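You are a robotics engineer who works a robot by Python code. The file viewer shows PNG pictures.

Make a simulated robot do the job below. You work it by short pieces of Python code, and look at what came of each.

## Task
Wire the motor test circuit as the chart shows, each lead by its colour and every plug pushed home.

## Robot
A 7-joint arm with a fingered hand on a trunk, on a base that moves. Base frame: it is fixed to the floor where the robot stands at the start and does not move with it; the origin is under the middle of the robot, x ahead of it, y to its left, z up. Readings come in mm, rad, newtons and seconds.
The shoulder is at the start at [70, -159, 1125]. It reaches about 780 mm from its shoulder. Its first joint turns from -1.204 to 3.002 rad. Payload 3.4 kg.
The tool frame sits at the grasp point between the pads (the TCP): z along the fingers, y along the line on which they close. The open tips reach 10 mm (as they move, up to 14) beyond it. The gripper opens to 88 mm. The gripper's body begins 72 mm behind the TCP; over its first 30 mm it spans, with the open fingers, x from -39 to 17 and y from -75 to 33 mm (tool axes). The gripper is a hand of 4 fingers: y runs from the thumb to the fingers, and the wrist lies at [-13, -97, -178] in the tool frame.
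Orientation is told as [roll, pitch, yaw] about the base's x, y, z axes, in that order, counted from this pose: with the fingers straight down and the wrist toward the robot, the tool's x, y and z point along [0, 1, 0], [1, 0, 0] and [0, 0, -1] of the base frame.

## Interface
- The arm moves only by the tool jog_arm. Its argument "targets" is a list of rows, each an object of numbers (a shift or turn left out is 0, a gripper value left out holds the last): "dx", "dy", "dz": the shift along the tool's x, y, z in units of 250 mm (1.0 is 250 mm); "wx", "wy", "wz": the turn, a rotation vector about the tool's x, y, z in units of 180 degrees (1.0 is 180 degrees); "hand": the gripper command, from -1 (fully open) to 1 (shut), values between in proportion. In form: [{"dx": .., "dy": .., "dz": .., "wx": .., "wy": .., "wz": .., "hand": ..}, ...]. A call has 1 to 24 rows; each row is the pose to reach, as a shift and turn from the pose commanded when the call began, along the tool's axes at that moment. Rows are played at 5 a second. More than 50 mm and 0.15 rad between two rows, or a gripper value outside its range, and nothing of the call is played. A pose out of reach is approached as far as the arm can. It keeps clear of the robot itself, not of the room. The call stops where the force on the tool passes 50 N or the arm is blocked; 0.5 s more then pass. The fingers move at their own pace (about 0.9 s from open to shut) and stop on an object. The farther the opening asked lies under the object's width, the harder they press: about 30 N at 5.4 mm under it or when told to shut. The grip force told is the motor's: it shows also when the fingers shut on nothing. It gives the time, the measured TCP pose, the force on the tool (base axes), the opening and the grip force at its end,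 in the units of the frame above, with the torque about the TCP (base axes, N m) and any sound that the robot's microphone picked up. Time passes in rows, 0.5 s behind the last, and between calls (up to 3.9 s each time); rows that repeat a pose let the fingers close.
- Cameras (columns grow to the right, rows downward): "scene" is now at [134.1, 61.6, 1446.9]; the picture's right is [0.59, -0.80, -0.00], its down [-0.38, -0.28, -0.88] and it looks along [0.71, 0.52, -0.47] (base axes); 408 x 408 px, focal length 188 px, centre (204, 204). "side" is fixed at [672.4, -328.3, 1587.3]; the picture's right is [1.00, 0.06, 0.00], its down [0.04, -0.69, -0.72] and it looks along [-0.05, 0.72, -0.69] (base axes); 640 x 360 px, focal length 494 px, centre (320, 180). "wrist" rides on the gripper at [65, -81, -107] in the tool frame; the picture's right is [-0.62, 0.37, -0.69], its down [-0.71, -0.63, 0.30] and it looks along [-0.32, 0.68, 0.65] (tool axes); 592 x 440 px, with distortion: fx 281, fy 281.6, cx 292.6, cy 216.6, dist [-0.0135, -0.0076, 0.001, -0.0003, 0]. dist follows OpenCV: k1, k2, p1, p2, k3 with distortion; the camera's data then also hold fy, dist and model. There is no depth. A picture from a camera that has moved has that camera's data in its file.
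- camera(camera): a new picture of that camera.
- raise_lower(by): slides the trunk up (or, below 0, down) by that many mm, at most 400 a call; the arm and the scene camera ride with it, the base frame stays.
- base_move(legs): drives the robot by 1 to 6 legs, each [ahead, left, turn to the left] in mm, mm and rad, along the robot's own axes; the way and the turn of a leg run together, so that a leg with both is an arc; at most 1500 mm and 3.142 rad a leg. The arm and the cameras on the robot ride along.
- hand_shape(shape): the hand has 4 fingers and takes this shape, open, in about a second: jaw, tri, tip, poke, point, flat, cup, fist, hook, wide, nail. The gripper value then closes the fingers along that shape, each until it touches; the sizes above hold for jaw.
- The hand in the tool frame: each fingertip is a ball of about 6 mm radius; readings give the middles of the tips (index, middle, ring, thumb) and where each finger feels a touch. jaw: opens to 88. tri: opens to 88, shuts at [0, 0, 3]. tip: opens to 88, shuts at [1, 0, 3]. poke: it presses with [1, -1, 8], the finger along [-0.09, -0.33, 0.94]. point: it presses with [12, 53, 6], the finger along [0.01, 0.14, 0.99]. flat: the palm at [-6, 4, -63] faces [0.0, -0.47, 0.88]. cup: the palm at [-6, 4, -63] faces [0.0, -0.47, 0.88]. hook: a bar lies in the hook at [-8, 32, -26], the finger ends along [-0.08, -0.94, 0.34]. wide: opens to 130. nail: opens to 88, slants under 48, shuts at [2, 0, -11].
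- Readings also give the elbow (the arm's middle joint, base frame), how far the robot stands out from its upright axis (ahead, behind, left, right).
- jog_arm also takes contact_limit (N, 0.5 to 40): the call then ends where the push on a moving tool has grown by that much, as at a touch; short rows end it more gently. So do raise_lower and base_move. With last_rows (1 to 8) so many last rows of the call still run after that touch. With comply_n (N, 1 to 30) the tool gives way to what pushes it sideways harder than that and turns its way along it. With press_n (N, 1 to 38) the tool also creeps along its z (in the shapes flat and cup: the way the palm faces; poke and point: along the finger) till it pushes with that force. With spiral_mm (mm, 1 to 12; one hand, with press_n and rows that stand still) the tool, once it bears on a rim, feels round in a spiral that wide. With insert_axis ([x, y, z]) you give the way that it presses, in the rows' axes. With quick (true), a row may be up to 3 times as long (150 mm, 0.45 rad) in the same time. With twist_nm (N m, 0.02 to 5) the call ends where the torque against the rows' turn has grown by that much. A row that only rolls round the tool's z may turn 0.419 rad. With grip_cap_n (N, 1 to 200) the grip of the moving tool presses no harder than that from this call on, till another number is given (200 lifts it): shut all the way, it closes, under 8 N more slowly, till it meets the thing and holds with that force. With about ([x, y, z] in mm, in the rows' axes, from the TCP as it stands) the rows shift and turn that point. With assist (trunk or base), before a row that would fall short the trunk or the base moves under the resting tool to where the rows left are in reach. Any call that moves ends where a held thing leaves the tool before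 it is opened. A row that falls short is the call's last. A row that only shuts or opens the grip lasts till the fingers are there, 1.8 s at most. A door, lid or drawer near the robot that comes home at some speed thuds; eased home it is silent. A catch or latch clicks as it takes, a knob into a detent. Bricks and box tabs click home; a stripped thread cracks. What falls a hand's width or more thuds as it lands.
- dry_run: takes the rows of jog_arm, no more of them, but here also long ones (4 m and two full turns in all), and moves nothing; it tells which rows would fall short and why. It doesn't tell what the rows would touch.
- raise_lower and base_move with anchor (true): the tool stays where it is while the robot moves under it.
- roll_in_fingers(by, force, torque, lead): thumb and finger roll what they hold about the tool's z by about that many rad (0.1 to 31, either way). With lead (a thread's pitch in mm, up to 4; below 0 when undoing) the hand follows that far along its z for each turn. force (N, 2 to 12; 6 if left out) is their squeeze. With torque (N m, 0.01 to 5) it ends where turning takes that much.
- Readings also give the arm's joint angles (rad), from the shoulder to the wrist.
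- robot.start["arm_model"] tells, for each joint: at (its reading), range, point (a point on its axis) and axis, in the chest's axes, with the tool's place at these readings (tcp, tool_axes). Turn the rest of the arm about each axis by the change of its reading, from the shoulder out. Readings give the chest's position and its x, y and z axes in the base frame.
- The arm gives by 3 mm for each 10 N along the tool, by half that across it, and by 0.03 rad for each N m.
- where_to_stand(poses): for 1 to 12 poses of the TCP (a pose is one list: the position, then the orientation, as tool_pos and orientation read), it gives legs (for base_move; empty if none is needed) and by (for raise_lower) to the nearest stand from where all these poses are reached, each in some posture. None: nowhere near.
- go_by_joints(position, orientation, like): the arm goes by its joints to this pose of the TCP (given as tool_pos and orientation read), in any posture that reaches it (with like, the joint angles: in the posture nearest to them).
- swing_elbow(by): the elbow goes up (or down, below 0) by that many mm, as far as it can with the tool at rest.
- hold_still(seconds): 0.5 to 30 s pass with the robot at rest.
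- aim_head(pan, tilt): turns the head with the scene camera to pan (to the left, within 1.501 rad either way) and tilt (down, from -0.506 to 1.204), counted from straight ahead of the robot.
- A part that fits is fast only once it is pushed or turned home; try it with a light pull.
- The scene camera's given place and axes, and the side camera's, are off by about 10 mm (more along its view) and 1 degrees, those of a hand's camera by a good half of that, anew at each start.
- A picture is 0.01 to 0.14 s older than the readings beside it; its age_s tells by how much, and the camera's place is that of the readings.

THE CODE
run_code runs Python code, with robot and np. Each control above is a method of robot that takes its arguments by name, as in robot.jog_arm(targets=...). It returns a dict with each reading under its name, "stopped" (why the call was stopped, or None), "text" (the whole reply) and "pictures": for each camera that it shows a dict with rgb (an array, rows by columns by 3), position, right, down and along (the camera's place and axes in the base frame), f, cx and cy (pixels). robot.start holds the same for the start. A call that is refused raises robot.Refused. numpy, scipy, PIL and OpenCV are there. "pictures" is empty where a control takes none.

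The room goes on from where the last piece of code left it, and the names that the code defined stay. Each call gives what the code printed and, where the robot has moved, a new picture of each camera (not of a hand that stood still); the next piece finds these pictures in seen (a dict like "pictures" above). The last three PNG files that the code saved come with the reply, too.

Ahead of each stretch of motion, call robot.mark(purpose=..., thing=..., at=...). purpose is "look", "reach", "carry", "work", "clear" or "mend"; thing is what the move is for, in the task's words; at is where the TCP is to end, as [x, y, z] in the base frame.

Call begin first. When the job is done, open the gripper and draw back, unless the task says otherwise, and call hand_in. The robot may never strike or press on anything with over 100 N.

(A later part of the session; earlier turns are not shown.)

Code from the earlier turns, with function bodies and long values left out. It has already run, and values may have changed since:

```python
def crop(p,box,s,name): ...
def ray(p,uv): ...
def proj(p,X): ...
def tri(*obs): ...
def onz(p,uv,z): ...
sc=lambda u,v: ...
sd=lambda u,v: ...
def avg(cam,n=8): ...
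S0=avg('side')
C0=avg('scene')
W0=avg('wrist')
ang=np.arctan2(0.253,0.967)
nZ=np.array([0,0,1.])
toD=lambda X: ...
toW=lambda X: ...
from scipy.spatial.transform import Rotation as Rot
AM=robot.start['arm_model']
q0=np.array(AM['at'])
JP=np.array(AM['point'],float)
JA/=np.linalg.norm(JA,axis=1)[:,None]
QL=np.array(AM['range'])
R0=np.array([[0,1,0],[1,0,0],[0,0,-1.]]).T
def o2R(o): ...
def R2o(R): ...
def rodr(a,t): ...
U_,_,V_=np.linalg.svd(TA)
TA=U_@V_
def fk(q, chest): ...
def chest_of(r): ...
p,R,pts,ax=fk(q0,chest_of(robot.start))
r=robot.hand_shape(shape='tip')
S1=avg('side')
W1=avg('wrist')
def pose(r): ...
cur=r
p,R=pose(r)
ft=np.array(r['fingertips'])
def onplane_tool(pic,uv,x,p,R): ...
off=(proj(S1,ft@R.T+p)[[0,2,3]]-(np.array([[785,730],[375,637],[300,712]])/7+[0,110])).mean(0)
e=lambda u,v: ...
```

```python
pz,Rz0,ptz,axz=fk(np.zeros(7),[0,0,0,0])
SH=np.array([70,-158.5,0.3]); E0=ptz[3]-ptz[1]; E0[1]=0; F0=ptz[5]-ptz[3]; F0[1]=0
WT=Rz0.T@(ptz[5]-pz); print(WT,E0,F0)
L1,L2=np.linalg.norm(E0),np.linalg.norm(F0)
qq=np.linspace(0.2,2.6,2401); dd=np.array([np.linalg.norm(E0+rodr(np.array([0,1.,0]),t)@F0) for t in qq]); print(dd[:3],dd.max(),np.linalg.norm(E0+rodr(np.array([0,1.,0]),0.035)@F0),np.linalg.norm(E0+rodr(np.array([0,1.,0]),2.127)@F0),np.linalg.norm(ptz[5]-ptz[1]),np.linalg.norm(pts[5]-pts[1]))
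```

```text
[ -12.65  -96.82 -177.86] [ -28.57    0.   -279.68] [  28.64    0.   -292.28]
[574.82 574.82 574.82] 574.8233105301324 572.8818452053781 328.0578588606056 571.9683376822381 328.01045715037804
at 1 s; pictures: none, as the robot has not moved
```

```python
def Ry(t):
    t=np.asarray(t,float);c,s=np.cos(t),np.sin(t);o=np.zeros_like(c);l=o+1
    return np.stack([np.stack([c,o,s],-1),np.stack([o,l,o],-1),np.stack([-s,o,c],-1)],-2)
def Rzm(t):
    t=np.asarray(t,float);c,s=np.cos(t),np.sin(t);o=np.zeros_like(c);l=o+1
    return np.stack([np.stack([c,-s,o],-1),np.stack([s,c,o],-1),np.stack([o,o,l],-1)],-2)
wrap=lambda x:(x+np.pi)%(2*np.pi)-np.pi
PSI=np.radians(np.arange(-180,180,4.))
def ik_all(p,R,chest,psi=PSI):
    """all postures; psi=0 elbow up, + = toward the right. returns q(N,7), elbow(N,3), psi, S, W (base frame)"""
    Rc=Rzm(chest[3]); S=Rc@SH+chest[:3]; W=p+R@WT
    w=Rc.T@(W-S); d=np.linalg.norm(w)
    if d>573 or d<dd[-1]: return None
    q4=np.interp(-d,-dd,qq); w0=E0+Ry(q4)@F0
    e1=w0/np.linalg.norm(w0); e2=E0-e1*(E0@e1); e2/=np.linalg.norm(e2); A0=np.stack([e1,e2,np.cross(e1,e2)],1)
    n=w/d; u=nZ-n*n[2]; u/=np.linalg.norm(u); v=np.cross(n,u)
    f2=np.cos(psi)[:,None]*u+np.sin(psi)[:,None]*v
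    A=np.stack([np.tile(n,(len(psi),1)),f2,np.cross(n,f2)],2); Rs=A@A0.T
    El=(Rs@E0)@Rc.T+S
    e=-Rot.from_matrix(Rs).as_euler('YXZ')
    Rw=np.transpose(Rs@Ry(q4),(0,2,1))@(Rc.T@R@Rz0.T)
    g=-Rot.from_matrix(Rw).as_euler('ZYZ')
    out=[]
    for ee in (e,np.stack([wrap(e[:,0]+np.pi),wrap(np.pi-e[:,1]),wrap(e[:,2]+np.pi)],1)):
        for gg in (g,np.stack([wrap(g[:,0]+np.pi),-g[:,1],wrap(g[:,2]+np.pi)],1)):
            out.append(np.concatenate([ee,np.full((len(psi),1),q4),gg],1))
    q=np.concatenate(out); return q,np.tile(El,(4,1)),np.tile(psi,4),S,W
def qmargin(q):
    m=np.minimum(q-QL[:,0],QL[:,1]-q); return m.min(-1)
import warnings; warnings.filterwarnings('ignore')
p,R=pose(cur); o=ik_all(p,R,chest_of(cur),np.radians(np.arange(-180,180,.5))); i=np.abs(o[0]-q0).sum(1).argmin(); print(o[0][i],q0,o[1][i],np.degrees(o[2][i]))
# obstacles in desk axes
def sdbox(X,lo,hi):
    d=np.maximum(np.array(lo)-X,X-np.array(hi)); return np.linalg.norm(np.maximum(d,0),axis=-1)+np.minimum(d.max(-1),0)
def sdseg(X,A,B):
    A=np.array(A,float);B=np.array(B,float);t=np.clip((X-A)@(B-A)/((B-A)@(B-A)),0,1);return np.linalg.norm(X-A-t[...,None]*(B-A),axis=-1)
def sdplate(X,a0,z0,a1,z1,b0,b1):
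    Y=X.copy();Y[...,1]=0;d=sdseg(Y,[a0,0,z0],[a1,0,z1]);db=np.maximum(np.maximum(b0-X[...,1],X[...,1]-b1),0);return np.hypot(d,db)
ENV=dict(zd=808,zb=846,chart=(607,808,757,1068,158,595))
PLUGGED={}
def sdall(X):
    o={}
    o['chart']=sdplate(X,*ENV['chart'])-3
    o['strut']=sdplate(X,785,810,700,970,238,510)-3
    o['desk']=sdbox(X,[548,-1200,780],[1150,660,ENV['zd']])
    o['boxes']=sdbox(X,[792,-62,800],[915,612,ENV['zb']])
    o['motor']=sdseg(X,[880,185,ENV['zb']+12],[880,255,ENV['zb']+12])-13
    o['wall']=np.minimum(1135+0.03*X[...,1]-X[...,0],662-X[...,1])
    o['maze']=sdbox(X,[850,-800,800],[1120,-290,1080])
    for k,s in PLUGGED.items(): o['plug'+k]=sdseg(X,[s[0],s[1],ENV['zb']],[s[0],s[1],ENV['zb']+50])-7
    return o
HS=np.array([[-22,3,-32,8],[-24,25,-31,9.5],[-8,9,-22,8],[-8,30,-26,9],[-26,26,-52,9],[-28,26,-72,11],[8,26,-72,11],[5,30,-35,9],[3,22,-16,8],[0,-24,-18,9],[0,-32,-40,12],[0,-38,-65,17],
 [-22,5,-80,17],[2,5,-80,17],[-20,-25,-95,20],[-3,-25,-95,20],[-13,-45,-110,32],[-13,-62,-132,40],[69,-89,-115,21],[45,-92,-135,15],[-12.7,-96.8,-177.9,47]],float)
def hand_clear(p,R,detail=False):
    X=toD(HS[:,:3]@R.T+p); o=sdall(X)
    if detail: return {k:(round(float((v-HS[:,3]).min())),int((v-HS[:,3]).argmin())) for k,v in o.items() if (v-HS[:,3]).min()<45}
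    return min((v-HS[:,3]).min() for v in o.values())
TT=np.linspace(0,1,9)[None,:,None]
def arm_clear(S,El,W):
    X1=toD(S+TT*(El[:,None]-S)); X2=toD(W+TT*(El[:,None]-W))
    c1=np.min(list(sdall(X1).values()),0).min(1)-55; c2=np.min(list(sdall(X2).values()),0).min(1)-47
    return np.minimum(c1,c2)
def Rgrasp(yaw,s,th):
    """pin points along desk heading yaw (deg from +a)"""
    y=np.radians(yaw)+ang; t=np.radians(th); pv=np.array([np.cos(y),np.sin(y),0]); d=-nZ
    z=np.cos(t)*d+np.sin(t)*pv; x=s*(np.cos(t)*pv-np.sin(t)*d); return np.stack([x,np.cross(z,x),z],1)
def Rins(yaw,s,th):
    """fingers point along desk heading yaw; pin down"""
    y=np.radians(yaw)+ang; t=np.radians(th); h=np.array([np.cos(y),np.sin(y),0]); d=-nZ
    z=np.cos(t)*h+np.sin(t)*d; x=s*(np.cos(t)*d-np.sin(t)*h); return np.stack([x,np.cross(z,x),z],1)
def chestD(a,b,hd,z=1217): return np.array([*toW([a,b,0])[:2],z,ang+np.radians(hd)])
def best_posture(p,R,ch,mm=0.15):
    o=ik_all(p,R,ch)
    if o is None: return None
    q,El,ps,S,W=o; ok=(qmargin(q)>mm)&(np.abs(ps)<2.2)
    if not ok.any(): return None
    c=arm_clear(S,El[ok],W); i=c.argmax(); good=c>15
    return c[i],np.degrees(ps[ok][i]),q[ok][i],np.linalg.norm(W-S),(np.degrees(ps[ok][good]).min(),np.degrees(ps[ok][good]).max()) if good.any() else None
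SOCK={'B+':(832,583),'B-':(831,535),'A+':(829,431),'A-':(828,384),'P+':(825,286),'P-':(823,238),'S+':(823,171),'S-':(822,123),'V+':(819,25),'V-':(818,-24)}
GR={'redR':(1015,44,-90,-1,38),'blackR':(959,-30,-101,-1,32),'greenR':(1068,-75,-90,-1,40),'yelR':(1086,121,-90,-1,40),'blueR':(973,128,-90,-1,20),
'redL':(1006,489,95,1,40),'blackL':(1063,467,85,1,40),'greenL':(1064,375,90,1,40),'yelL':(1100,571,85,1,40),'blueL':(993,578,85,1,40)}
for k,(a,b,y,s,th) in GR.items(): print(k,hand_clear(toW([a,b,817]),Rgrasp(y,s,th),True))
for st in [(325,200,0),(325,200,45),(400,200,0),(400,200,30),(400,200,60),(400,330,45)]:
    ch=chestD(*st); print('---',st)
    for k,(a,b,y,s,th) in GR.items(): print(k,best_posture(toW([a,b,817]),Rgrasp(y,s,th),ch))
```

```text
dR None
blackR (np.float64(81.53622200139648), np.float64(59.99999999999999), array([ 1.35,  0.32,  0.99,  0.87, -2.31, -0.99,  1.13]), np.float64(543.0473839701879), (np.float64(-24.000000000000004), np.float64(124.0)))
greenR None
yelR None
blueR (np.float64(8.97277246051091), np.float64(100.0), array([ 1.1 ,  0.16,  1.63,  0.79, -2.66, -1.02,  0.9 ]), np.float64(549.773764123797), None)
redL None
blackL None
greenL None
yelL None
blueL None
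--- (325, 200, 45)
redR (np.float64(57.23251090872017), np.float64(84.0), array([ 0.31,  1.19,  2.4 ,  1.23,  0.33,  1.14, -2.19]), np.float64(500.00891144720987), (np.float64(-40.0), np.float64(84.0)))
blackR (np.float64(81.53622200139648), np.float64(36.0), array([ 1.95,  1.35,  0.16,  1.44, -2.42, -0.89,  1.59]), np.float64(467.0365689033156), (np.float64(-44.0), np.float64(116.00000000000001)))
greenR (np.float64(81.33177267352983), np.float64(40.0), array([ 1.02,  1.18,  1.13,  0.68, -2.27, -0.59,  0.96]), np.float64(558.534654134175), (np.float64(-44.0), np.float64(80.0)))
yelR (np.float64(-10.113280168209798), np.float64(4.0), array([ 1.27,  0.61,  0.24,  0.43, -1.38, -0.7 ,  0.94]), np.float64(570.8711662614218), None)
blueR (np.float64(31.05662420242453), np.float64(80.0), array([ 0.32,  1.3 ,  2.31,  1.52, -2.66, -1.09,  1.24]), np.float64(453.5708497398468), (np.float64(-32.0), np.float64(80.0)))
redL (np.float64(-13.392353306038132), np.float64(20.0), array([ 1.38,  0.43,  0.39,  0.7 ,  2.03, -0.2 , -1.64]), np.float64(557.2066227954916), None)
blackL None
greenL (np.float64(-4.4007340770526895), np.float64(4.0), array([ 1.33,  0.56,  0.19,  0.59,  1.71, -0.36, -1.15]), np.float64(563.8863481762658), None)
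yelL None
blueL None
--- (400, 200, 0)
redR (np.float64(60.890758110750085), np.float64(56.0), array([ 1.4 ,  0.22,  0.86,  1.04, -2.38, -1.08,  1.22]), np.float64(524.3695005120583), (np.float64(0.0), np.float64(124.0)))
blackR (np.float64(81.53622200139648), np.float64(20.0), array([ 1.71,  0.15,  0.28,  1.38, -2.09, -0.84,  1.73]), np.float64(477.2740630417035), (np.float64(-16.0), np.float64(124.0)))
greenR (np.float64(81.33177267352983), np.float64(-4.0), array([ 1.41,  0.  , -0.06,  0.61, -1.48, -0.5 ,  1.05]), np.float64(562.8693629467093), (np.float64(-124.0), np.float64(124.0)))
yelR None
blueR (np.float64(43.17824874057027), np.float64(100.0), array([ 1.05,  0.4 ,  1.59,  1.33,  0.38,  1.26, -2.03]), np.float64(485.4879536144308), (np.float64(8.0), np.float64(124.0)))
redL None
blackL None
greenL None
yelL None
blueL None
--- (400, 200, 30)
redR (np.float64(60.890758110750085), np.float64(-16.0), array([ 1.74,  0.2 , -0.27,  1.5 , -2.06, -0.57,  2.11]), np.float64(457.0575684997527), (np.float64(-56.0), np.float64(100.0)))
blackR (np.float64(81.53622200139648), np.float64(0.0), array([ 1.88,  0.58, -0.17,  1.71, -2.33, -0.74,  2.22]), np.float64(418.6849389586596), (np.float64(-59.99999999999999), np.float64(80.0)))
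greenR (np.float64(81.33177267352983), np.float64(-28.0), array([ 1.59,  0.41, -0.43,  1.19, -2.17, -0.34,  2.1 ]), np.float64(506.1262733494591), (np.float64(-68.0), np.float64(92.0)))
yelR (np.float64(66.44947481567766), np.float64(4.0), array([ 1.56,  0.28,  0.06,  0.97, -1.66, -0.75,  1.4 ]), np.float64(532.6677683829007), (np.float64(-52.0), np.float64(119.99999999999999)))
blueR (np.float64(54.80927108563088), np.float64(88.0), array([ 0.73,  1.12,  1.86,  1.73,  0.37,  1.29, -1.82]), np.float64(414.42515700426804), (np.float64(-40.0), np.float64(104.0)))
redL (np.float64(29.266786408505254), np.float64(32.0), array([ 1.46,  0.18,  0.5 ,  0.95, -0.22,  0.28,  0.49]), np.float64(534.8689455739495), (np.float64(-8.0), np.float64(59.99999999999999)))
blackL (np.float64(17.087509241770036), np.float64(24.000000000000004), array([1.38, 0.11, 0.39, 0.68, 0.06, 0.17, 0.44]), np.float64(558.2394043133766), (np.float64(8.0), np.float64(32.0)))
greenL (np.float64(56.03477803743151), np.float64(20.0), array([ 1.51,  0.35,  0.32,  1.  ,  2.42, -0.33, -2.08]), np.float64(529.3072170445139), (np.float64(-40.0), np.float64(124.0)))
yelL None
blueL (np.float64(-35.955098012421416), np.float64(52.0), array([ 1.2 , -0.11,  0.79,  0.4 , -2.31, -0.31,  2.48]), np.float64(571.885749239863), None)
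--- (400, 200, 60)
redR (np.float64(60.890758110750085), np.float64(-40.0), array([ 1.67,  0.65, -0.61,  1.65, -2.59, -0.48,  2.83]), np.float64(429.8560117747003), (np.float64(-72.0), np.float64(104.0)))
blackR (np.float64(81.53622200139648), np.float64(-4.0), array([ 2.44,  1.22, -0.89,  1.77, -2.65, -0.74,  2.36]), np.float64(407.27727355488975), (np.float64(-80.0), np.float64(124.0)))
greenR (np.float64(81.33177267352983), np.float64(-28.0), array([ 1.66,  1.13, -0.5 ,  1.25, -2.68, -0.39,  2.47]), np.float64(497.6512188942165), (np.float64(-76.0), np.float64(119.99999999999999)))
yelR (np.float64(90.17024876014301), np.float64(-16.0), array([ 1.7 ,  0.77, -0.33,  1.29, -1.87, -0.53,  1.84]), np.float64(491.1986341207298), (np.float64(-68.0), np.float64(64.0)))
blueR (np.float64(61.86648565072518), np.float64(0.0), array([ 2.18,  0.97, -0.52,  1.89,  0.41,  0.72, -0.55]), np.float64(380.46669605674805), (np.float64(-64.0), np.float64(104.0)))
redL (np.float64(52.25916400147638), np.float64(-4.0), array([ 1.69,  0.53, -0.12,  1.39,  2.71, -0.67, -1.98]), np.float64(475.5076648618157), (np.float64(-40.0), np.float64(76.0)))
blackL (np.float64(60.16204335786267), np.float64(-16.0), array([ 1.61,  0.47, -0.25,  1.23, -0.33,  0.58,  1.39]), np.float64(500.2187212820725), (np.float64(-48.00000000000001), np.float64(72.0)))
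greenL (np.float64(63.24767439575456), np.float64(-36.0), array([ 1.56,  0.49, -0.5 ,  1.34,  2.6 , -0.88, -1.48]), np.float64(484.656643067479), (np.float64(-64.0), np.float64(68.0)))
yelL (np.float64(-0.3543360881147066), np.float64(16.0), array([1.24, 0.51, 0.42, 0.42, 0.3 , 0.05, 0.35]), np.float64(571.1827293595594), None)
blueL (np.float64(46.466910641168795), np.float64(52.0), array([ 1.37,  0.79,  0.87,  1.22,  0.21,  0.62, -0.07]), np.float64(501.6059517905203), (np.float64(-8.0), np.float64(72.0)))
--- (400, 330, 45)
redR (np.float64(60.890758110750085), np.float64(-8.0), array([ 1.91,  0.99, -0.41,  1.52, -2.71, -0.63,  2.24]), np.float64(454.0968915596494), (np.float64(-76.0), np.float64(112.0)))
blackR (np.float64(68.26834414773211), np.float64(68.0), array([ 1.88,  2.1 ,  0.64,  1.56,  0.31,  0.89, -2.05]), np.float64(446.16064087311014), (np.float64(-80.0), np.float64(124.0)))
greenR (np.float64(61.57631703894974), np.float64(8.0), array([ 1.41,  1.37,  0.28,  0.92, -2.63, -0.34,  1.67]), np.float64(538.3487573426992), (np.float64(-68.0), np.float64(100.0)))
yelR (np.float64(90.08446553767703), np.float64(0.0), array([ 1.72,  0.88, -0.11,  1.23, -2.2 , -0.6 ,  1.75]), np.float64(500.0923046121803), (np.float64(-72.0), np.float64(72.0)))
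blueR (np.float64(57.867134404823275), np.float64(-20.0), array([ 1.95,  0.74, -0.56,  1.81,  0.01,  0.62, -0.11]), np.float64(399.4177411088777), (np.float64(-76.0), np.float64(68.0)))
redL (np.float64(52.25916400147638), np.float64(-24.000000000000004), array([ 1.65,  0.25, -0.36,  1.49,  2.58, -0.9 , -1.72]), np.float64(459.1743222421653), (np.float64(-52.0), np.float64(72.0)))
blackL (np.float64(60.16204335786267), np.float64(-28.0), array([ 1.59,  0.28, -0.41,  1.32,  2.66, -0.77, -1.57]), np.float64(486.40586125425835), (np.float64(-56.0), np.float64(68.0)))
greenL (np.float64(63.24767439575456), np.float64(-40.0), array([ 1.53,  0.41, -0.55,  1.31,  2.46, -1.  , -1.46]), np.float64(488.7484355173513), (np.float64(-68.0), np.float64(68.0)))
yelL (np.float64(49.52762741265914), np.float64(8.0), array([ 1.47,  0.43,  0.16,  0.86,  2.63, -0.29, -1.96]), np.float64(543.6124519960415), (np.float64(-44.0), np.float64(59.99999999999999)))
blueL (np.float64(52.11426117911083), np.float64(28.0), array([ 1.64,  0.57,  0.36,  1.45, -0.06,  0.65,  0.46]), np.float64(466.2410616173377), (np.float64(-24.000000000000004), np.float64(72.0)))
at 1 s; pictures: none, as the robot has not moved
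```

```python
def bp(x): return None if x is None else f"c{x[0]:.0f} psi{x[1]:.0f} d{x[3]:.0f} rng{None if x[4] is None else tuple(int(t) for t in x[4])}"
for k,(a,b,y,s,th) in GR.items(): print(k,hand_clear(toW([a,b,817]),Rgrasp(y,s,th),True))
INS={'A+':(-1,38),'B+':(1,40),'P-':(-1,32),'B-':(1,40),'P+':(-1,40),'A-':(1,40),'V+':(-1,40),'S+':(1,40),'V-':(-1,30),'S-':(1,40)}
for st in [(370,250,62)]:
  ch=chestD(*st); print('---',st)
  for k,(a,b,y,s,th) in GR.items(): print(k,bp(best_posture(toW([a,b,817]),Rgrasp(y,s,th),ch)))
  for k,(s,th) in INS.items():
    line=[]
    for yaw in range(-180,180,15):
        p=toW([*SOCK[k],868]);R=Rins(yaw,s,th); hc=hand_clear(p,R)
        if hc<3: continue
        x=best_posture(p,R,ch)
        if x is None or x[0]<15: continue
        line.append(f"{yaw}:h{hc:.0f},a{x[0]:.0f}[{x[4][0]:.0f},{x[4][1]:.0f}]")
    print(k,s,' '.join(line))
```

```text
redR {'desk': (12, 8), 'boxes': (1, 18), 'motor': (15, 18)}
blackR {'desk': (13, 8), 'boxes': (5, 10)}
greenR {'desk': (11, 8), 'boxes': (45, 18), 'wall': (26, 3)}
yelR {'desk': (11, 8), 'wall': (14, 3)}
blueR {'desk': (15, 8), 'boxes': (15, 10), 'motor': (10, 18)}
redL {'desk': (8, 1), 'boxes': (34, 17)}
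blackL {'desk': (8, 1)}
greenL {'desk': (8, 1), 'wall': (43, 3)}
yelL {'desk': (8, 1), 'wall': (14, 7)}
blueL {'desk': (8, 1), 'boxes': (22, 16)}
--- (370, 250, 62)
redR c61 psi-36 d462 rng(-72, 124)
blackR c77 psi72 d448 rng(-76, 124)
greenR c67 psi44 d541 rng(-64, 108)
yelR c81 psi0 d515 rng(-64, 72)
blueR c51 psi-12 d409 rng(-68, 96)
redL c52 psi-4 d481 rng(-40, 68)
blackL c60 psi-4 d508 rng(-48, 64)
greenL c63 psi-24 d504 rng(-59, 56)
yelL c-2 psi12 d569 rngNone
blueL c37 psi36 d492 rng(-8, 68)
A+ -1 -180:h13,a81[-56,72] -165:h13,a66[-48,68] -150:h13,a41[-32,56] 135:h13,a42[-44,52] 150:h13,a55[-56,68] 165:h13,a76[-60,64]
B+ 1 60:h22,a35[-12,80] 75:h22,a59[-36,80] 90:h22,a71[-44,80] 105:h22,a65[-48,76] 120:h22,a25[-24,40]
P- -1 -150:h6,a61[-40,60] -135:h8,a63[-48,52] -120:h9,a70[-56,48] -105:h9,a67[-48,52] -90:h9,a58[-36,52] -75:h9,a42[-16,56]
B- 1 60:h22,a36[-20,60] 75:h22,a60[-40,80] 90:h22,a75[-52,80] 105:h22,a78[-52,80] 120:h22,a63[-44,72]
P+ -1 -180:h14,a85[-56,96] -165:h14,a89[-52,76] -150:h14,a84[-52,68] -135:h14,a82[-56,72] -120:h14,a80[-60,68] -105:h14,a74[-52,64] -90:h14,a64[-40,60] -75:h14,a46[-20,60] -60:h8,a24[20,60] 135:h3,a47[-60,124] 150:h7,a62[-60,124] 165:h11,a73[-56,120]
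A- 1 -180:h22,a67[-48,44] -165:h22,a56[-36,44] -150:h22,a44[-16,48] -135:h22,a25[20,52] 60:h18,a33[-48,40] 90:h14,a80[-56,76] 105:h22,a92[-56,80] 120:h22,a94[-52,72] 135:h22,a92[-52,76] 150:h22,a83[-52,64] 165:h22,a75[-56,52]
V+ -1 -150:h14,a48[-48,24] -135:h14,a66[-68,44] -120:h14,a79[-72,52] -105:h14,a80[-72,56] -90:h14,a61[-72,60] -75:h15,a49[-48,60] -60:h18,a21[-36,12] 15:h14,a37[-36,20] 30:h14,a81[-56,12] 45:h14,a118[-68,8] 60:h14,a118[-68,108] 75:h14,a118[-64,124] 90:h14,a109[-64,124] 105:h14,a104[-60,124] 120:h14,a101[-52,124] 135:h14,a97[-44,112] 150:h14,a96[-20,72]
S+ 1 -180:h19,a91[-68,56] -165:h22,a78[-60,56] -150:h19,a57[-48,56] -135:h13,a32[-24,60] 0:h14,a35[-32,116] 15:h22,a64[-44,124] 30:h22,a91[-52,124] 45:h22,a99[-60,124] 60:h22,a99[-60,124] 75:h22,a99[-60,112] 90:h22,a95[-60,96] 105:h21,a87[-64,80] 120:h17,a90[-68,68] 135:h15,a95[-76,60] 150:h14,a97[-76,56] 165:h16,a97[-76,56]
V- -1 -120:h7,a47[-56,32] -105:h7,a60[-64,44] -90:h7,a46[-64,52] -75:h9,a33[-60,52] -60:h11,a17[-32,-8] 0:h12,a39[-36,24] 15:h8,a87[-56,8] 30:h7,a91[-68,4] 45:h9,a91[-64,0] 60:h9,a91[-60,124] 75:h8,a91[-56,124] 90:h7,a91[-52,124] 105:h7,a73[-40,124]
S- 1 -180:h22,a90[-76,56] -165:h22,a79[-68,56] -135:h14,a30[-32,52] -15:h22,a51[-44,20] 0:h22,a83[-52,116] 15:h22,a112[-60,124] 30:h22,a103[-60,124] 45:h22,a99[-56,124] 60:h22,a99[-56,116] 75:h22,a99[-56,72] 90:h22,a99[-56,84] 105:h22,a99[-64,68] 120:h22,a89[-72,56] 135:h22,a90[-76,52] 150:h22,a94[-76,52] 165:h22,a95[-76,52]
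at 1 s; pictures: none, as the robot has not moved
```

```python
print('baseboard side',toD(onz(S0,(5,312),0)),toD(onz(S0,(248,278),0)))
print('baseboard scene',toD(onz(C0,(105,405),0)),toD(onz(C0,(138,357),0)))
print('legs wrist',toD(onz(W0,(141,266),0)),toD(onz(W0,(161,277),0)))
print('leg scene',toD(onz(C0,(142,340),0)))
print('desk edge scene',[toD(onz(C0,u,808)) for u in [(107,268),(294,339),(294,234)]])
print('desk edge wrist',[toD(onz(W0,u,808)) for u in [(0,14),(282,220),(327,76)]])
print('corner',tri((C0,(170,195)),(S0,(443,70))), toD(tri((C0,(170,195)),(S0,(443,70)))[0]))
print('maze chart',toD(onz(C0,(341,266),808)),toD(onz(W0,(360,153),808)))
im=(np.clip((W0['rgb']/255.)**0.55,0,1)*255).astype(np.uint8); crop(im,(0,0,400,440),2.5,'a.png')
im=(np.clip((C0['rgb']/255.)**0.6,0,1)*255).astype(np.uint8); crop(im,(70,230,330,408),4,'b.png')
```

```text
baseboard side [-372.95  685.17    0.  ] [507.77 666.14   0.  ]
baseboard scene [308.68 671.31   0.  ] [554.38 649.23   0.  ]
legs wrist [616.39 -83.94   0.  ] [ 610.86 -171.05    0.  ]
leg scene [645.59 688.83   0.  ]
desk edge scene [array([544.53, 645.57, 808.  ]), array([ 541.74, -114.36,  808.  ]), array([1116.41, -125.94,  808.  ])]
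desk edge wrist [array([551.39, 343.15, 808.  ]), array([ 554.08, -110.31,  808.  ]), array([1127.89, -129.44,  808.  ])]
corner (array([942.11, 937.58, 868.51]), array([25.64, 25.64])) [1148.74  668.59  868.51]
maze chart [ 940.06 -315.7   808.  ] [ 953.31 -324.22  808.  ]
at 1 s; pictures: a.png, b.png
```

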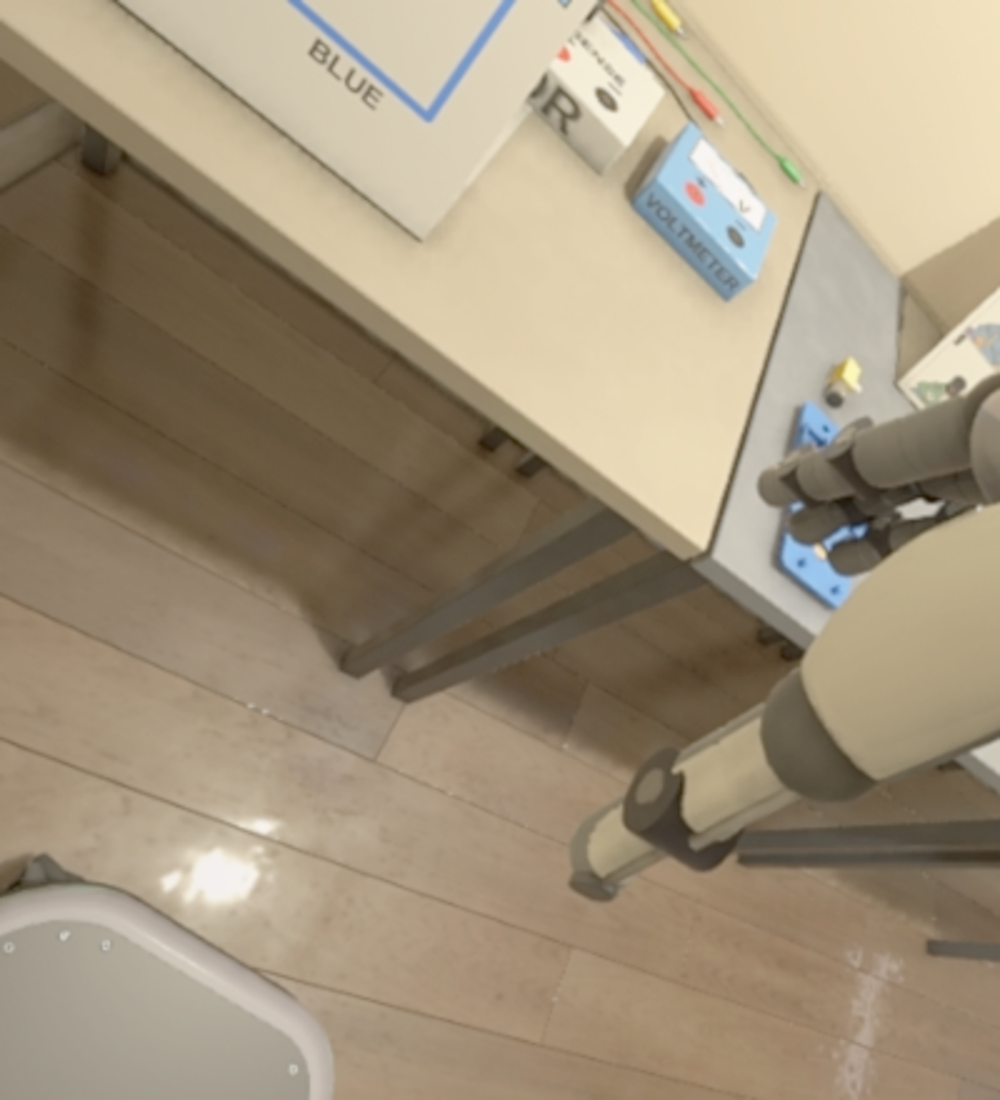

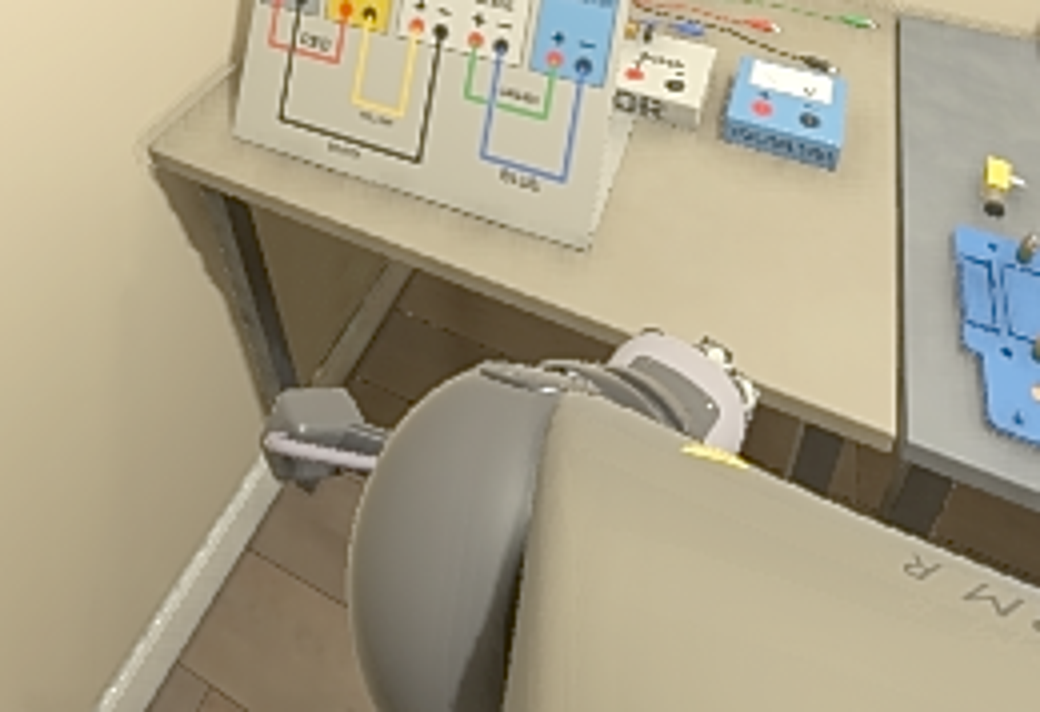

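```python
tg=toW([372,240,0]); th=ang+np.radians(60)
v=(th/2)/np.sin(th/2)*(Rzm(-th/2)@tg); print(v,th)
robot.mark(purpose='reach',thing='blue lead plug',at=[round(x) for x in toW([973,128,817])])
r=robot.raise_lower(by=88); print(r['stopped'],r['tool_pos'])
r=robot.base_move(legs=[[float(v[0]),float(v[1]),float(th)]]); print(r['text']); cur=r
print(toD(r['chest position']),np.degrees(chest_of(r)[3]-ang))
```

```text
[468.19  83.9    0.  ] 1.303095460025205
None [295.3, 132.2, 1150.3]
t: 6.3
tool_pos: [248.0, 649.9, 1149.8]
orientation: [0.001, 0.0, 1.32]
wrist_force: [0.7, 0.4, 0.0]
moment: [0.01, 0.02, -0.02]
opening: 88.1
grip_force: 0.0
shape: tip
fingertips: [[1.1, 48.7, 2.0], [-6.6, -2.9, -38.7], [-20.8, -5.5, -46.8], [0.3, -49.5, 1.4]]
joint angles: [2.866, -0.014, 1.248, 2.128, -1.107, -0.998, 1.894]
elbow: [464.6, 451.6, 1478.6]
trunk travel left (down, up): [-836.0, 4.0]
robot x, y, heading: [301.6, 333.4, 1.321]
stands out: [352.0, 236.0, 255.0, 236.0]
chest position: [303.4, 330.3, 1212.9]
chest axes: [[0.2485, 0.9686, 0.0008], [-0.9686, 0.2485, 0.0005], [0.0003, -0.0008, 1.0]]
head pan, tilt: [0.635, 0.489]
cut short: leg 1
[ 377.12  242.75 1212.9 ] 60.94890803233882
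at 6 s; pictures: scene, wrist, side
```

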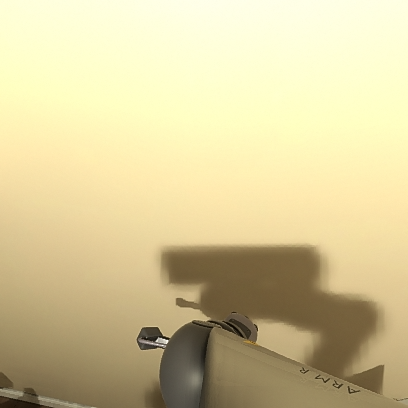

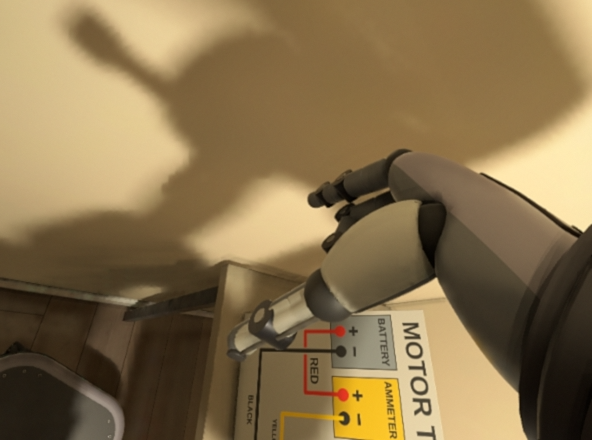

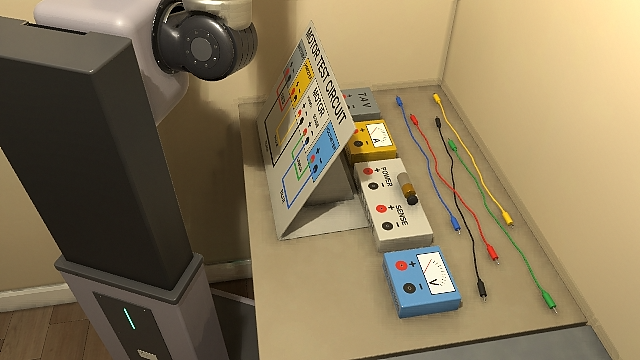

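```python
print({k:v for k,v in cur.items() if k in('stopped','cut short')})
robot.mark(purpose='look',thing='leads and sockets',at=[round(x) for x in cur['tool_pos']])
r=robot.aim_head(pan=-1.15,tilt=0.85); cur=r; print(r['stopped'],r['tool_pos'],r['chest position'],r['robot x, y, heading'])
C1=avg('scene'); W2=avg('wrist')
crop(C1,(60,100,360,330),4,'a.png')
```

```text
{'stopped': None, 'cut short': 'leg 1'}
None [247.6, 651.1, 1149.5] [301.7, 331.1, 1211.5] [301.5, 333.5, 1.321]
at 9 s; pictures: scene, wrist, side, a.png
```

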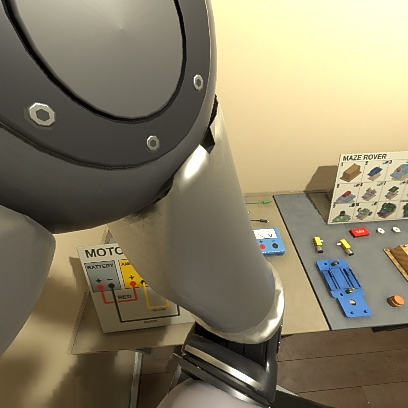

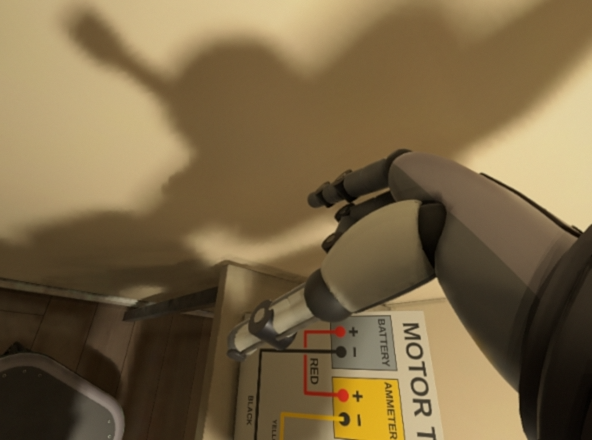

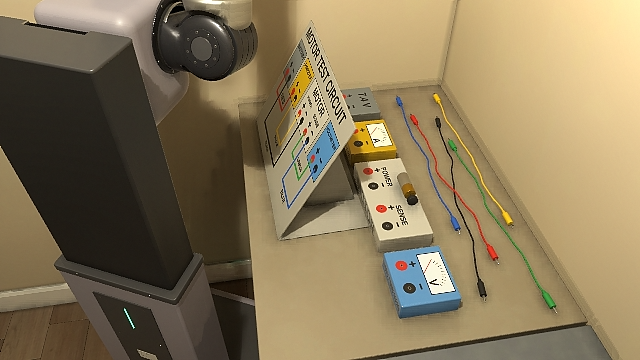

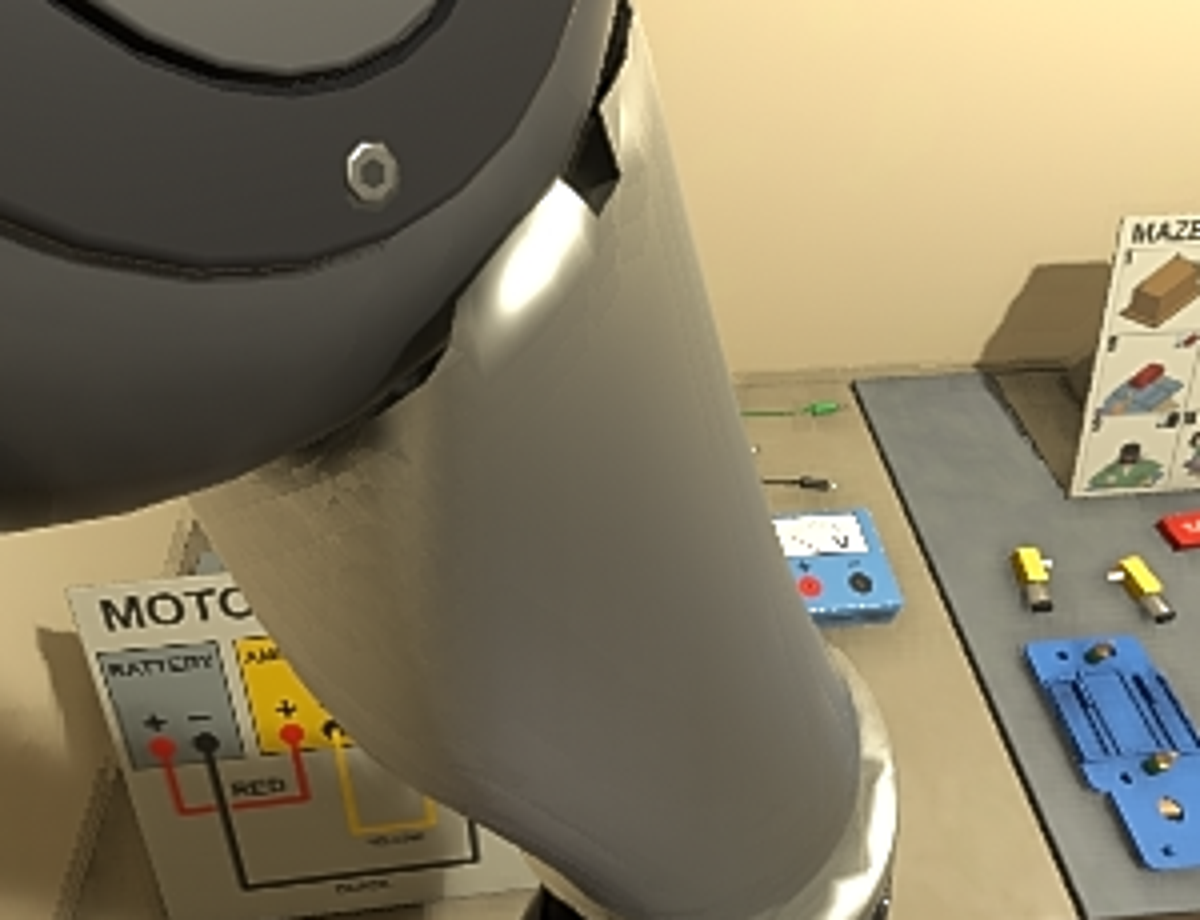

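```python
CH=np.array([301.8,332.5,1212.5,1.3205])
def sol(p,R,psi,ch=None):
    o=ik_all(p,R,CH if ch is None else ch,np.radians([float(psi)]))
    if o is None: return None
    q=o[0]; return q[:2] if qmargin(q[:2]).max()>qmargin(q[2:]).max() else q[2:], arm_clear(o[3],o[1][:1],o[4])[0]
print(fk(np.array(cur['joint angles']),CH)[0],cur['tool_pos'])
L=[('blueR',toW([973,128,817]),Rgrasp(-100,-1,30)),('V-',toW([818,-24,868]),Rins(80,-1,30)),('blueL',toW([975,375,817]),Rgrasp(90,1,40)),
('S-',toW([822,123,868]),Rins(20,1,40)),('S-',toW([822,123,868]),Rins(-10,1,40)),('S-',toW([822,123,868]),Rins(-170,1,40)),
('redR',toW([1015,44,817]),Rgrasp(-90,-1,36)),('A+',toW([829,431,868]),Rins(155,-1,36)),('redL',toW([1006,489,817]),Rgrasp(95,1,40)),('B+',toW([832,583,868]),Rins(90,1,40)),
('blackR',toW([959,-30,817]),Rgrasp(-101,-1,32)),('P-',toW([823,238,868]),Rins(-140,-1,32)),('P-',toW([823,238,868]),Rins(140,-1,32)),('B-',toW([831,535,868]),Rins(100,1,40)),('P+',toW([825,286,868]),Rins(180,-1,40)),('A-',toW([828,384,868]),Rins(170,1,40))]
for k,p,R in L:
    s=k.ljust(7)
    for psi in (-20,20,55):
        o=sol(p,R,psi); s+=' | '+('None' if o is None else f"{o[0][0]} c{o[1]:.0f}") if psi!=55 else ''
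    print(s)
```

```text
[ 246.09  651.57 1149.64] [247.6, 651.1, 1149.5]
blueR   | [ 1.92  0.78 -0.54  1.72 -2.32 -0.52  2.55] c58 | [ 2.45  1.25 -0.56  1.72 -2.37 -0.9   2.  ] c57
V-      | [ 1.49  2.08 -0.22  1.24  1.41 -1.5  -1.58] c91 | [ 1.52  2.49  0.32  1.24  0.79 -1.15 -1.39] c91
blueL   | [ 1.76  0.73 -0.4   1.68  2.55 -1.01 -1.88] c27 | [ 2.02  1.23 -0.15  1.68  2.42 -0.69 -2.41] c27
S-      | [ 0.31  1.9   0.95  1.91  1.34 -1.3   1.95] c94 | [ 1.11  2.34  0.64  1.91  0.76 -0.81  2.26] c110
S-      | [ 0.32  1.9   0.97  2.19  1.9  -1.35  1.81] c62 | [ 1.14  2.39  0.56  2.19  1.61 -0.76  1.68] c62
S-      | [ 1.92  0.75 -0.55  1.59 -0.48 -1.06  1.59] c80 | [ 2.33  1.2  -0.41  1.59 -1.11 -1.41  1.95] c82
redR    | [ 1.92  1.03 -0.6   1.53 -2.65 -0.52  2.46] c66 | [-0.09  1.75  1.96  1.53 -2.61 -0.76  1.78] c63
A+      | [ 1.77  0.68 -0.42  1.51  1.48 -1.39 -1.78] c56 | [ 1.96  1.15 -0.07  1.51  0.88 -0.96 -1.58] c56
redL    | [ 1.67  0.51 -0.33  1.39  2.59 -0.78 -1.7 ] c43 | [ 1.71  0.96  0.17  1.39  2.52 -0.53 -2.3 ] c52
B+      | [ 1.73  0.31 -0.37  1.27  1.4  -1.4   2.48] c48 | [ 1.78  0.73  0.17  1.27  0.76 -1.04  2.68] c71
blackR  | [ 2.17  1.19 -0.87  1.61 -2.79 -0.53  2.63] c59 | [ 0.75  1.86  1.1   1.61 -2.67 -0.74  1.86] c73
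P-      | [ 1.53  0.82 -0.27  1.01  0.38 -1.73 -2.04] c61 | [ 1.51  1.16  0.36  1.01 -0.19 -1.7  -1.71] c61
P-      | [ 2.01  1.26 -0.7   1.52  1.17 -1.47 -1.86] c57 | [ 1.    1.81  0.85  1.52  0.56 -1.11 -1.55] c59
B-      | [ 1.73  0.4  -0.38  1.25  1.2  -1.49  2.39] c59 | [ 1.79  0.81  0.16  1.25  0.56 -1.18  2.65] c81
P+      | [ 1.79  0.93 -0.48  1.33  0.89 -1.5  -1.94] c85 | [ 2.17  1.34 -0.28  1.33  0.26 -1.28 -1.58] c83
A-      | [ 1.63  0.4  -0.34  1.01  0.2  -1.68  1.81] c56 | [ 1.65  0.74  0.26  1.01 -0.38 -1.71  2.13] c75
at 9 s; pictures: none, as the robot has not moved
```

```python
from scipy.interpolate import CubicSpline, PchipInterpolator
from scipy.spatial.transform import RotationSpline
HS[:,3]=HS[:,3]
def arm_clear(S,El,W):
    X1=toD(S+TT*(El[:,None]-S)); X2=toD(W+TT*(El[:,None]-W))
    c1=np.min(list(sdall(X1).values()),0).min(1)-60; c2=(np.min(list(sdall(X2).values()),0)-(47+13*TT[...,0])).min(1)
    return np.minimum(c1,c2)
def rv(R): return Rot.from_matrix(R).as_rotvec()
def dense(way,n=400):
    ps=np.array([w[0] for w in way]);Rs=Rot.from_matrix(np.array([w[1] for w in way]))
    seg=[max(np.linalg.norm(ps[i+1]-ps[i])/45,np.linalg.norm(rv(way[i][1].T@way[i+1][1]))/.135,1e-3)**.8 for i in range(len(way)-1)]
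    t=np.r_[0,np.cumsum(seg)];u=np.linspace(0,t[-1],n)
    P_=toW(PchipInterpolator(t,toD(ps))(u))
    if len(way)==2:
        from scipy.spatial.transform import Slerp
        R_=Slerp(t,Rs)(u)
    else: R_=RotationSpline(t,Rs)(u)
    return P_,R_
def timed(P_,R_,vmax=44,wmax=.135,ramp=2.5,nmin=2):
    ds=np.maximum(np.linalg.norm(np.diff(P_,axis=0),axis=1)/vmax,(R_[:-1].inv()*R_[1:]).magnitude()/wmax)+1e-9
    s=np.r_[0,np.cumsum(ds)];Lg=s[-1]; rp=min(ramp,max(Lg,1)); n=max(int(np.ceil(Lg+rp)),nmin)
    tt=np.linspace(0,n,n*20+1); vv=np.minimum(1,np.minimum(tt,n-tt)/rp); ss=np.r_[0,np.cumsum((vv[1:]+vv[:-1])/2)]; ss=ss/ss[-1]*Lg
    out=[]
    for k in range(1,n+1):
        f=np.interp(ss[k*20],s,np.arange(len(s))); i=min(int(f),len(s)-2); f-=i
        out.append((P_[i]*(1-f)+P_[i+1]*f,(R_[i]*Rot.from_rotvec((R_[i].inv()*R_[i+1]).as_rotvec()*f)).as_matrix()))
    return out
def mkpath(way,**k): return timed(*dense([CMD]+list(way)),**k)
def mkrows(path,hand=None):
    p0,Rr=CMD;rows=[]
    for i,(p,R) in enumerate(path):
        d=Rr.T@(p-p0)/250;w=rv(Rr.T@R)/np.pi
        row=dict(zip(['dx','dy','dz','wx','wy','wz'],map(float,[*d,*w])))
        if hand is not None: row['hand']=float(hand[i] if np.ndim(hand) else hand)
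        rows.append(row)
    return rows
def jac(q):
    p,R,pts,ax=fk(q,CH); return p,R,pts,np.concatenate([np.cross(ax,p-pts)/250,ax],1).T
def psi_of(q):
    p,R,pts,ax=fk(q,CH);n=pts[5]-pts[1];n/=np.linalg.norm(n);u=nZ-n*n[2];u/=np.linalg.norm(u);e=pts[3]-pts[1];return np.degrees(np.arctan2(e@np.cross(n,u),e@u))
def simulate(path,q=None,verbose=True):
    q=np.array(cur['joint angles'] if q is None else q,float);out=[]
    for p1,R1 in path:
        for it in range(25):
            p,R,pts,J=jac(q);e=np.r_[(p1-p)/250,rv(R1@R.T)]
            if np.linalg.norm(e)<1e-4:break
            dq=J.T@np.linalg.solve(J@J.T+1e-3*np.eye(6),e*min(1,.04/np.linalg.norm(e))); q=np.clip(q+dq,QL[:,0],QL[:,1])
        p,R,pts,J=jac(q); o=ik_all(p1,R1,CH); rng=None
        if o is not None:
            pp=np.degrees(PSI);c=arm_clear(o[3],o[1][:len(PSI)],o[4]);g=pp[(c>5)&(abs(pp)<130)]; rng=(int(g.min()),int(g.max())) if len(g) else None
        out.append((q.copy(),psi_of(q),hand_clear(p1,R1),arm_clear(pts[1],pts[3][None],pts[5])[0],np.linalg.norm(p1-p),rng))
    if verbose:
        n=len(out); idx=sorted(set(list(range(0,n,max(1,n//7)))+[n-1]))
        for i in idx:
            o=out[i];print(i,np.round(toD(path[i][0])),o[0],f"psi{o[1]:.0f} h{o[2]:.0f} a{o[3]:.0f} e{o[4]:.0f}",o[5])
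        print('rows',n,'min hand',round(min(o[2] for o in out)),'min arm',round(min(o[3] for o in out)),'qm',round(min(qmargin(o[0]) for o in out),2))
    return out
def dry(path):
    t=robot.dry_run(targets=mkrows(path[:24]))['text']; print('dry:',t.split('\nfingertips')[0])
LOG=[]
def report(r):
    global cur; cur=r; p,R=pose(r); q=np.array(r['joint angles']); LOG.append({k:v for k,v in r.items() if k!='pictures'})
    CH[2]=r['chest position'][2] if abs(CH[2]-r['chest position'][2])>3 else CH[2]
    print('stopped',r['stopped'],'| tcpD',toD(p),'| err',toD(p-CMD[0]),np.degrees(toD(rv(R@CMD[1].T))),'| F',toD(r['wrist_force']),'M',r['moment'],'| open',r['opening'],r['grip_force'],'| q',q,'psi',round(psi_of(q)),'trunk',round(CH[2]))
    std={'t','tool_pos','orientation','wrist_force','moment','opening','grip_force','shape','joint angles','elbow','trunk travel left (down, up)','robot x, y, heading','stands out','chest position','chest axes','head pan, tilt'}
    for l in r['text'].split('\n'):
        if l.split(':')[0] not in std: print('   ',l)
def go(path,hand=None,**kw):
    global CMD
    for s in range(0,len(path),24):
        pp=path[s:s+24]; hh=hand if (hand is None or not np.ndim(hand)) else hand[s:s+24]
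        r=robot.jog_arm(targets=mkrows(pp,hh),**kw)
        free=r['stopped'] is None and not any(k in kw for k in('press_n','comply_n','spiral_mm'))
        CMD=pp[-1] if free else pose(r)
        report(r)
        if r['stopped']: break
    return r
def H(op): return 1-2*op/88.
CMD=pose(cur)
Rg=Rgrasp(-100,-1,28)
from scipy.spatial.transform import Slerp
def mix(Ra,Rb,f): return Ra@Rot.from_rotvec(rv(Ra.T@Rb)*f).as_matrix()
print(toD(CMD[0]))
path=mkpath([(toW([680,440,1170]),mix(CMD[1],Rg,.35)),(toW([900,230,1090]),mix(CMD[1],Rg,.75)),(toW([965,140,890]),Rg)])
o=simulate(path); dry(path)
```

```text
[ 404.34  567.23 1149.5 ]
0 [ 412.  565. 1151.] [ 2.87  0.01  1.24  2.15 -1.11 -1.    1.89] psi16 h59 a140 e0 (-128, 128)
3 [ 512.  529. 1165.] [ 2.92  0.31  1.08  2.33 -1.1  -1.1   1.79] psi22 h92 a159 e0 (-128, 128)
6 [ 624.  474. 1170.] [ 2.97  0.73  0.89  2.48 -1.22 -1.37  1.66] psi43 h144 a190 e0 (-128, 128)
9 [ 728.  404. 1166.] [ 2.97  1.29  0.79  2.51 -1.49 -1.86  1.47] psi81 h101 a146 e5 (-128, 128)
12 [ 818.  321. 1141.] [ 2.81  1.83  0.98  2.51 -1.92 -2.01  1.05] psi116 h88 a48 e53 (-128, 124)
15 [ 896.  235. 1094.] [ 2.24  2.12  1.35  2.39 -2.3  -2.01  0.74] psi115 h97 a62 e4 (-128, 128)
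18 [946. 173. 998.] [ 2.11  2.26  1.13  2.2  -2.6  -1.74  0.8 ] psi107 h83 a30 e0 (-108, 116)
21 [964. 142. 898.] [ 2.12  2.24  0.81  1.97 -2.78 -1.54  1.02] psi98 h64 a-3 e0 (-80, 88)
22 [965. 140. 890.] [ 2.13  2.23  0.78  1.94 -2.79 -1.53  1.04] psi97 h57 a-5 e0 (-80, 88)
rows 23 min hand 57 min arm -5 qm 0.0
dry: would fall short: row 10, 11, 12, 13, 14, 15, 16, 17, 18, 19, 20, 21, 22, 23 (row 10: joint 4 at its end (1 is at the shoulder); short by 33.0 mm and 0.052 rad; another posture of the arm reaches the last pose; with assist the robot looks for a place from which the rows are in reach)
at 9 s; pictures: scene, wrist, side
```

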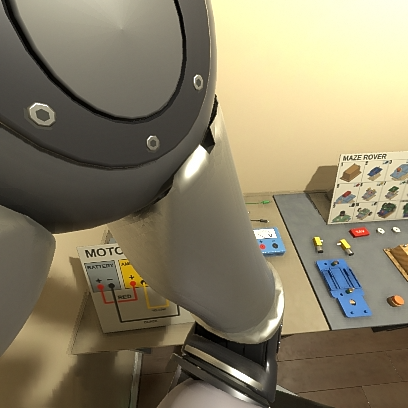

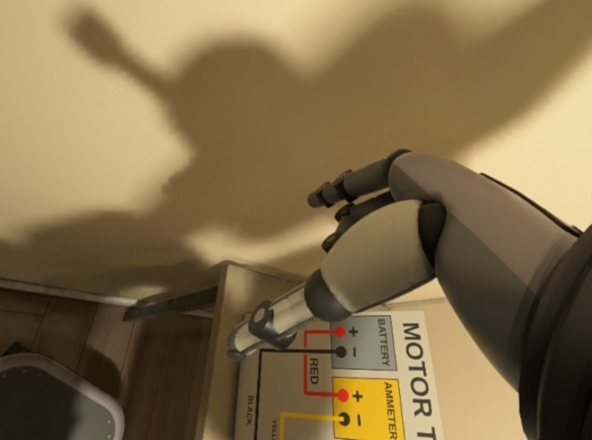

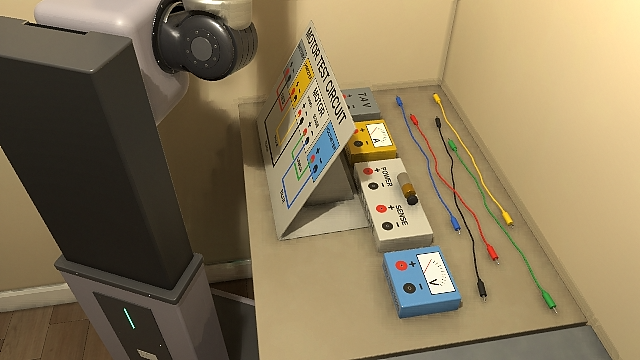

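```python
def jcheck(qs,n=12,verbose=True):
    out=[]
    for qa,qb in zip(qs[:-1],qs[1:]):
        for f in np.linspace(0,1,n*3+1):
            q=np.array(qa)*(1-f)+np.array(qb)*f;p,R,pts,ax=fk(q,CH);out.append((toD(p),hand_clear(p,R),arm_clear(pts[1],pts[3][None],pts[5])[0],psi_of(q)))
    if verbose: print(' '.join(f"({o[0][0]:.0f},{o[0][1]:.0f},{o[0][2]:.0f})h{o[1]:.0f}a{o[2]:.0f}" for o in out[::4]))
    print('min hand',round(min(o[1] for o in out)),'arm',round(min(o[2] for o in out)))
qc=np.array(cur['joint angles'])
for z in (890,960):
  for psi in (-10,15):
    o=sol(toW([965,140,z]),Rg,psi)
    for q in o[0]:
        print(z,psi,q); jcheck([qc,q])
```

```text
890 -10 [ 2.34  0.74 -0.76  1.94 -2.3  -0.55  2.38]
(403,568,1150)h56a138 (480,617,1152)h12a93 (570,645,1139)h-11a64 (666,646,1113)h-8a54 (760,619,1074)h4a64 (843,564,1028)h32a83 (908,484,980)h31a49 (952,382,936)h52a52 (971,265,904)h69a63 (965,140,890)h57a65
min hand -12 arm 47
890 -10 [ 2.34  0.74 -0.76  1.94  0.84  0.55 -0.76]
(403,568,1150)h56a138 (439,578,1130)h34a93 (476,596,1116)h14a64 (529,619,1100)h-3a54 (605,635,1074)h-7a64 (701,626,1034)h-4a83 (806,574,981)h26a49 (899,469,926)h46a52 (957,317,889)h57a63 (965,140,890)h57a65
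min hand -14 arm 47
890 15 [-0.4   2.14  2.31  1.94 -2.27 -0.82  2.02]
(403,568,1150)h56a138 (380,583,1168)h36a112 (408,618,1177)h3a77 (482,654,1147)h-24a55 (582,658,1067)h-16a63 (685,603,959)h-33a-3 (775,488,865)h5a0 (848,342,821)h-29a20 (910,211,839)h-9a41 (965,140,890)h57a64
min hand -33 arm -20
890 15 [-0.4   2.14  2.31  1.94  0.87  0.82 -1.12]
(403,568,1150)h56a138 (334,537,1169)h65a112 (327,553,1234)h44a77 (399,614,1272)h-6a55 (529,676,1233)h-46a63 (676,681,1116)h-34a-3 (802,598,974)h5a0 (889,444,869)h11a20 (939,271,844)h11a41 (965,140,890)h57a64
min hand -50 arm -20
960 -10 [ 2.55  0.57 -0.92  2.05 -2.16 -0.46  2.2 ]
(403,568,1150)h56a138 (484,613,1148)h15a95 (577,635,1137)h-3a69 (673,631,1116)h5a63 (765,600,1088)h20a76 (847,543,1055)h46a108 (911,464,1021)h47a82 (954,366,991)h77a80 (972,256,969)h86a86 (965,140,960)h87a87
min hand -3 arm 62
960 -10 [ 2.55  0.57 -0.92  2.05  0.98  0.46 -0.95]
(403,568,1150)h56a138 (447,573,1126)h39a95 (489,584,1109)h24a69 (542,600,1095)h13a63 (616,611,1076)h13a76 (710,599,1048)h-8a108 (814,548,1013)h30a82 (905,449,977)h56a80 (962,305,955)h86a86 (965,140,960)h87a87
min hand -9 arm 62
960 15 [-0.2   2.34  2.19  2.05 -2.12 -0.77  1.86]
(403,568,1150)h56a138 (387,582,1171)h38a114 (421,613,1182)h9a84 (497,643,1156)h-13a68 (597,642,1084)h-1a76 (699,587,987)h-30a23 (787,476,904)h14a14 (857,335,869)h18a37 (914,209,895)h40a61 (965,140,960)h87a87
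min hand -30 arm 7
960 15 [-0.2   2.34  2.19  2.05  1.02  0.77 -1.29]
(403,568,1150)h56a138 (342,536,1171)h67a114 (340,549,1236)h49a84 (414,603,1276)h5a68 (543,658,1244)h-29a76 (689,660,1141)h-13a23 (816,579,1012)h14a14 (901,430,919)h43a37 (947,264,904)h59a61 (965,140,960)h87a87
min hand -31 arm 7
at 9 s; pictures: none, as the robot has not moved
```

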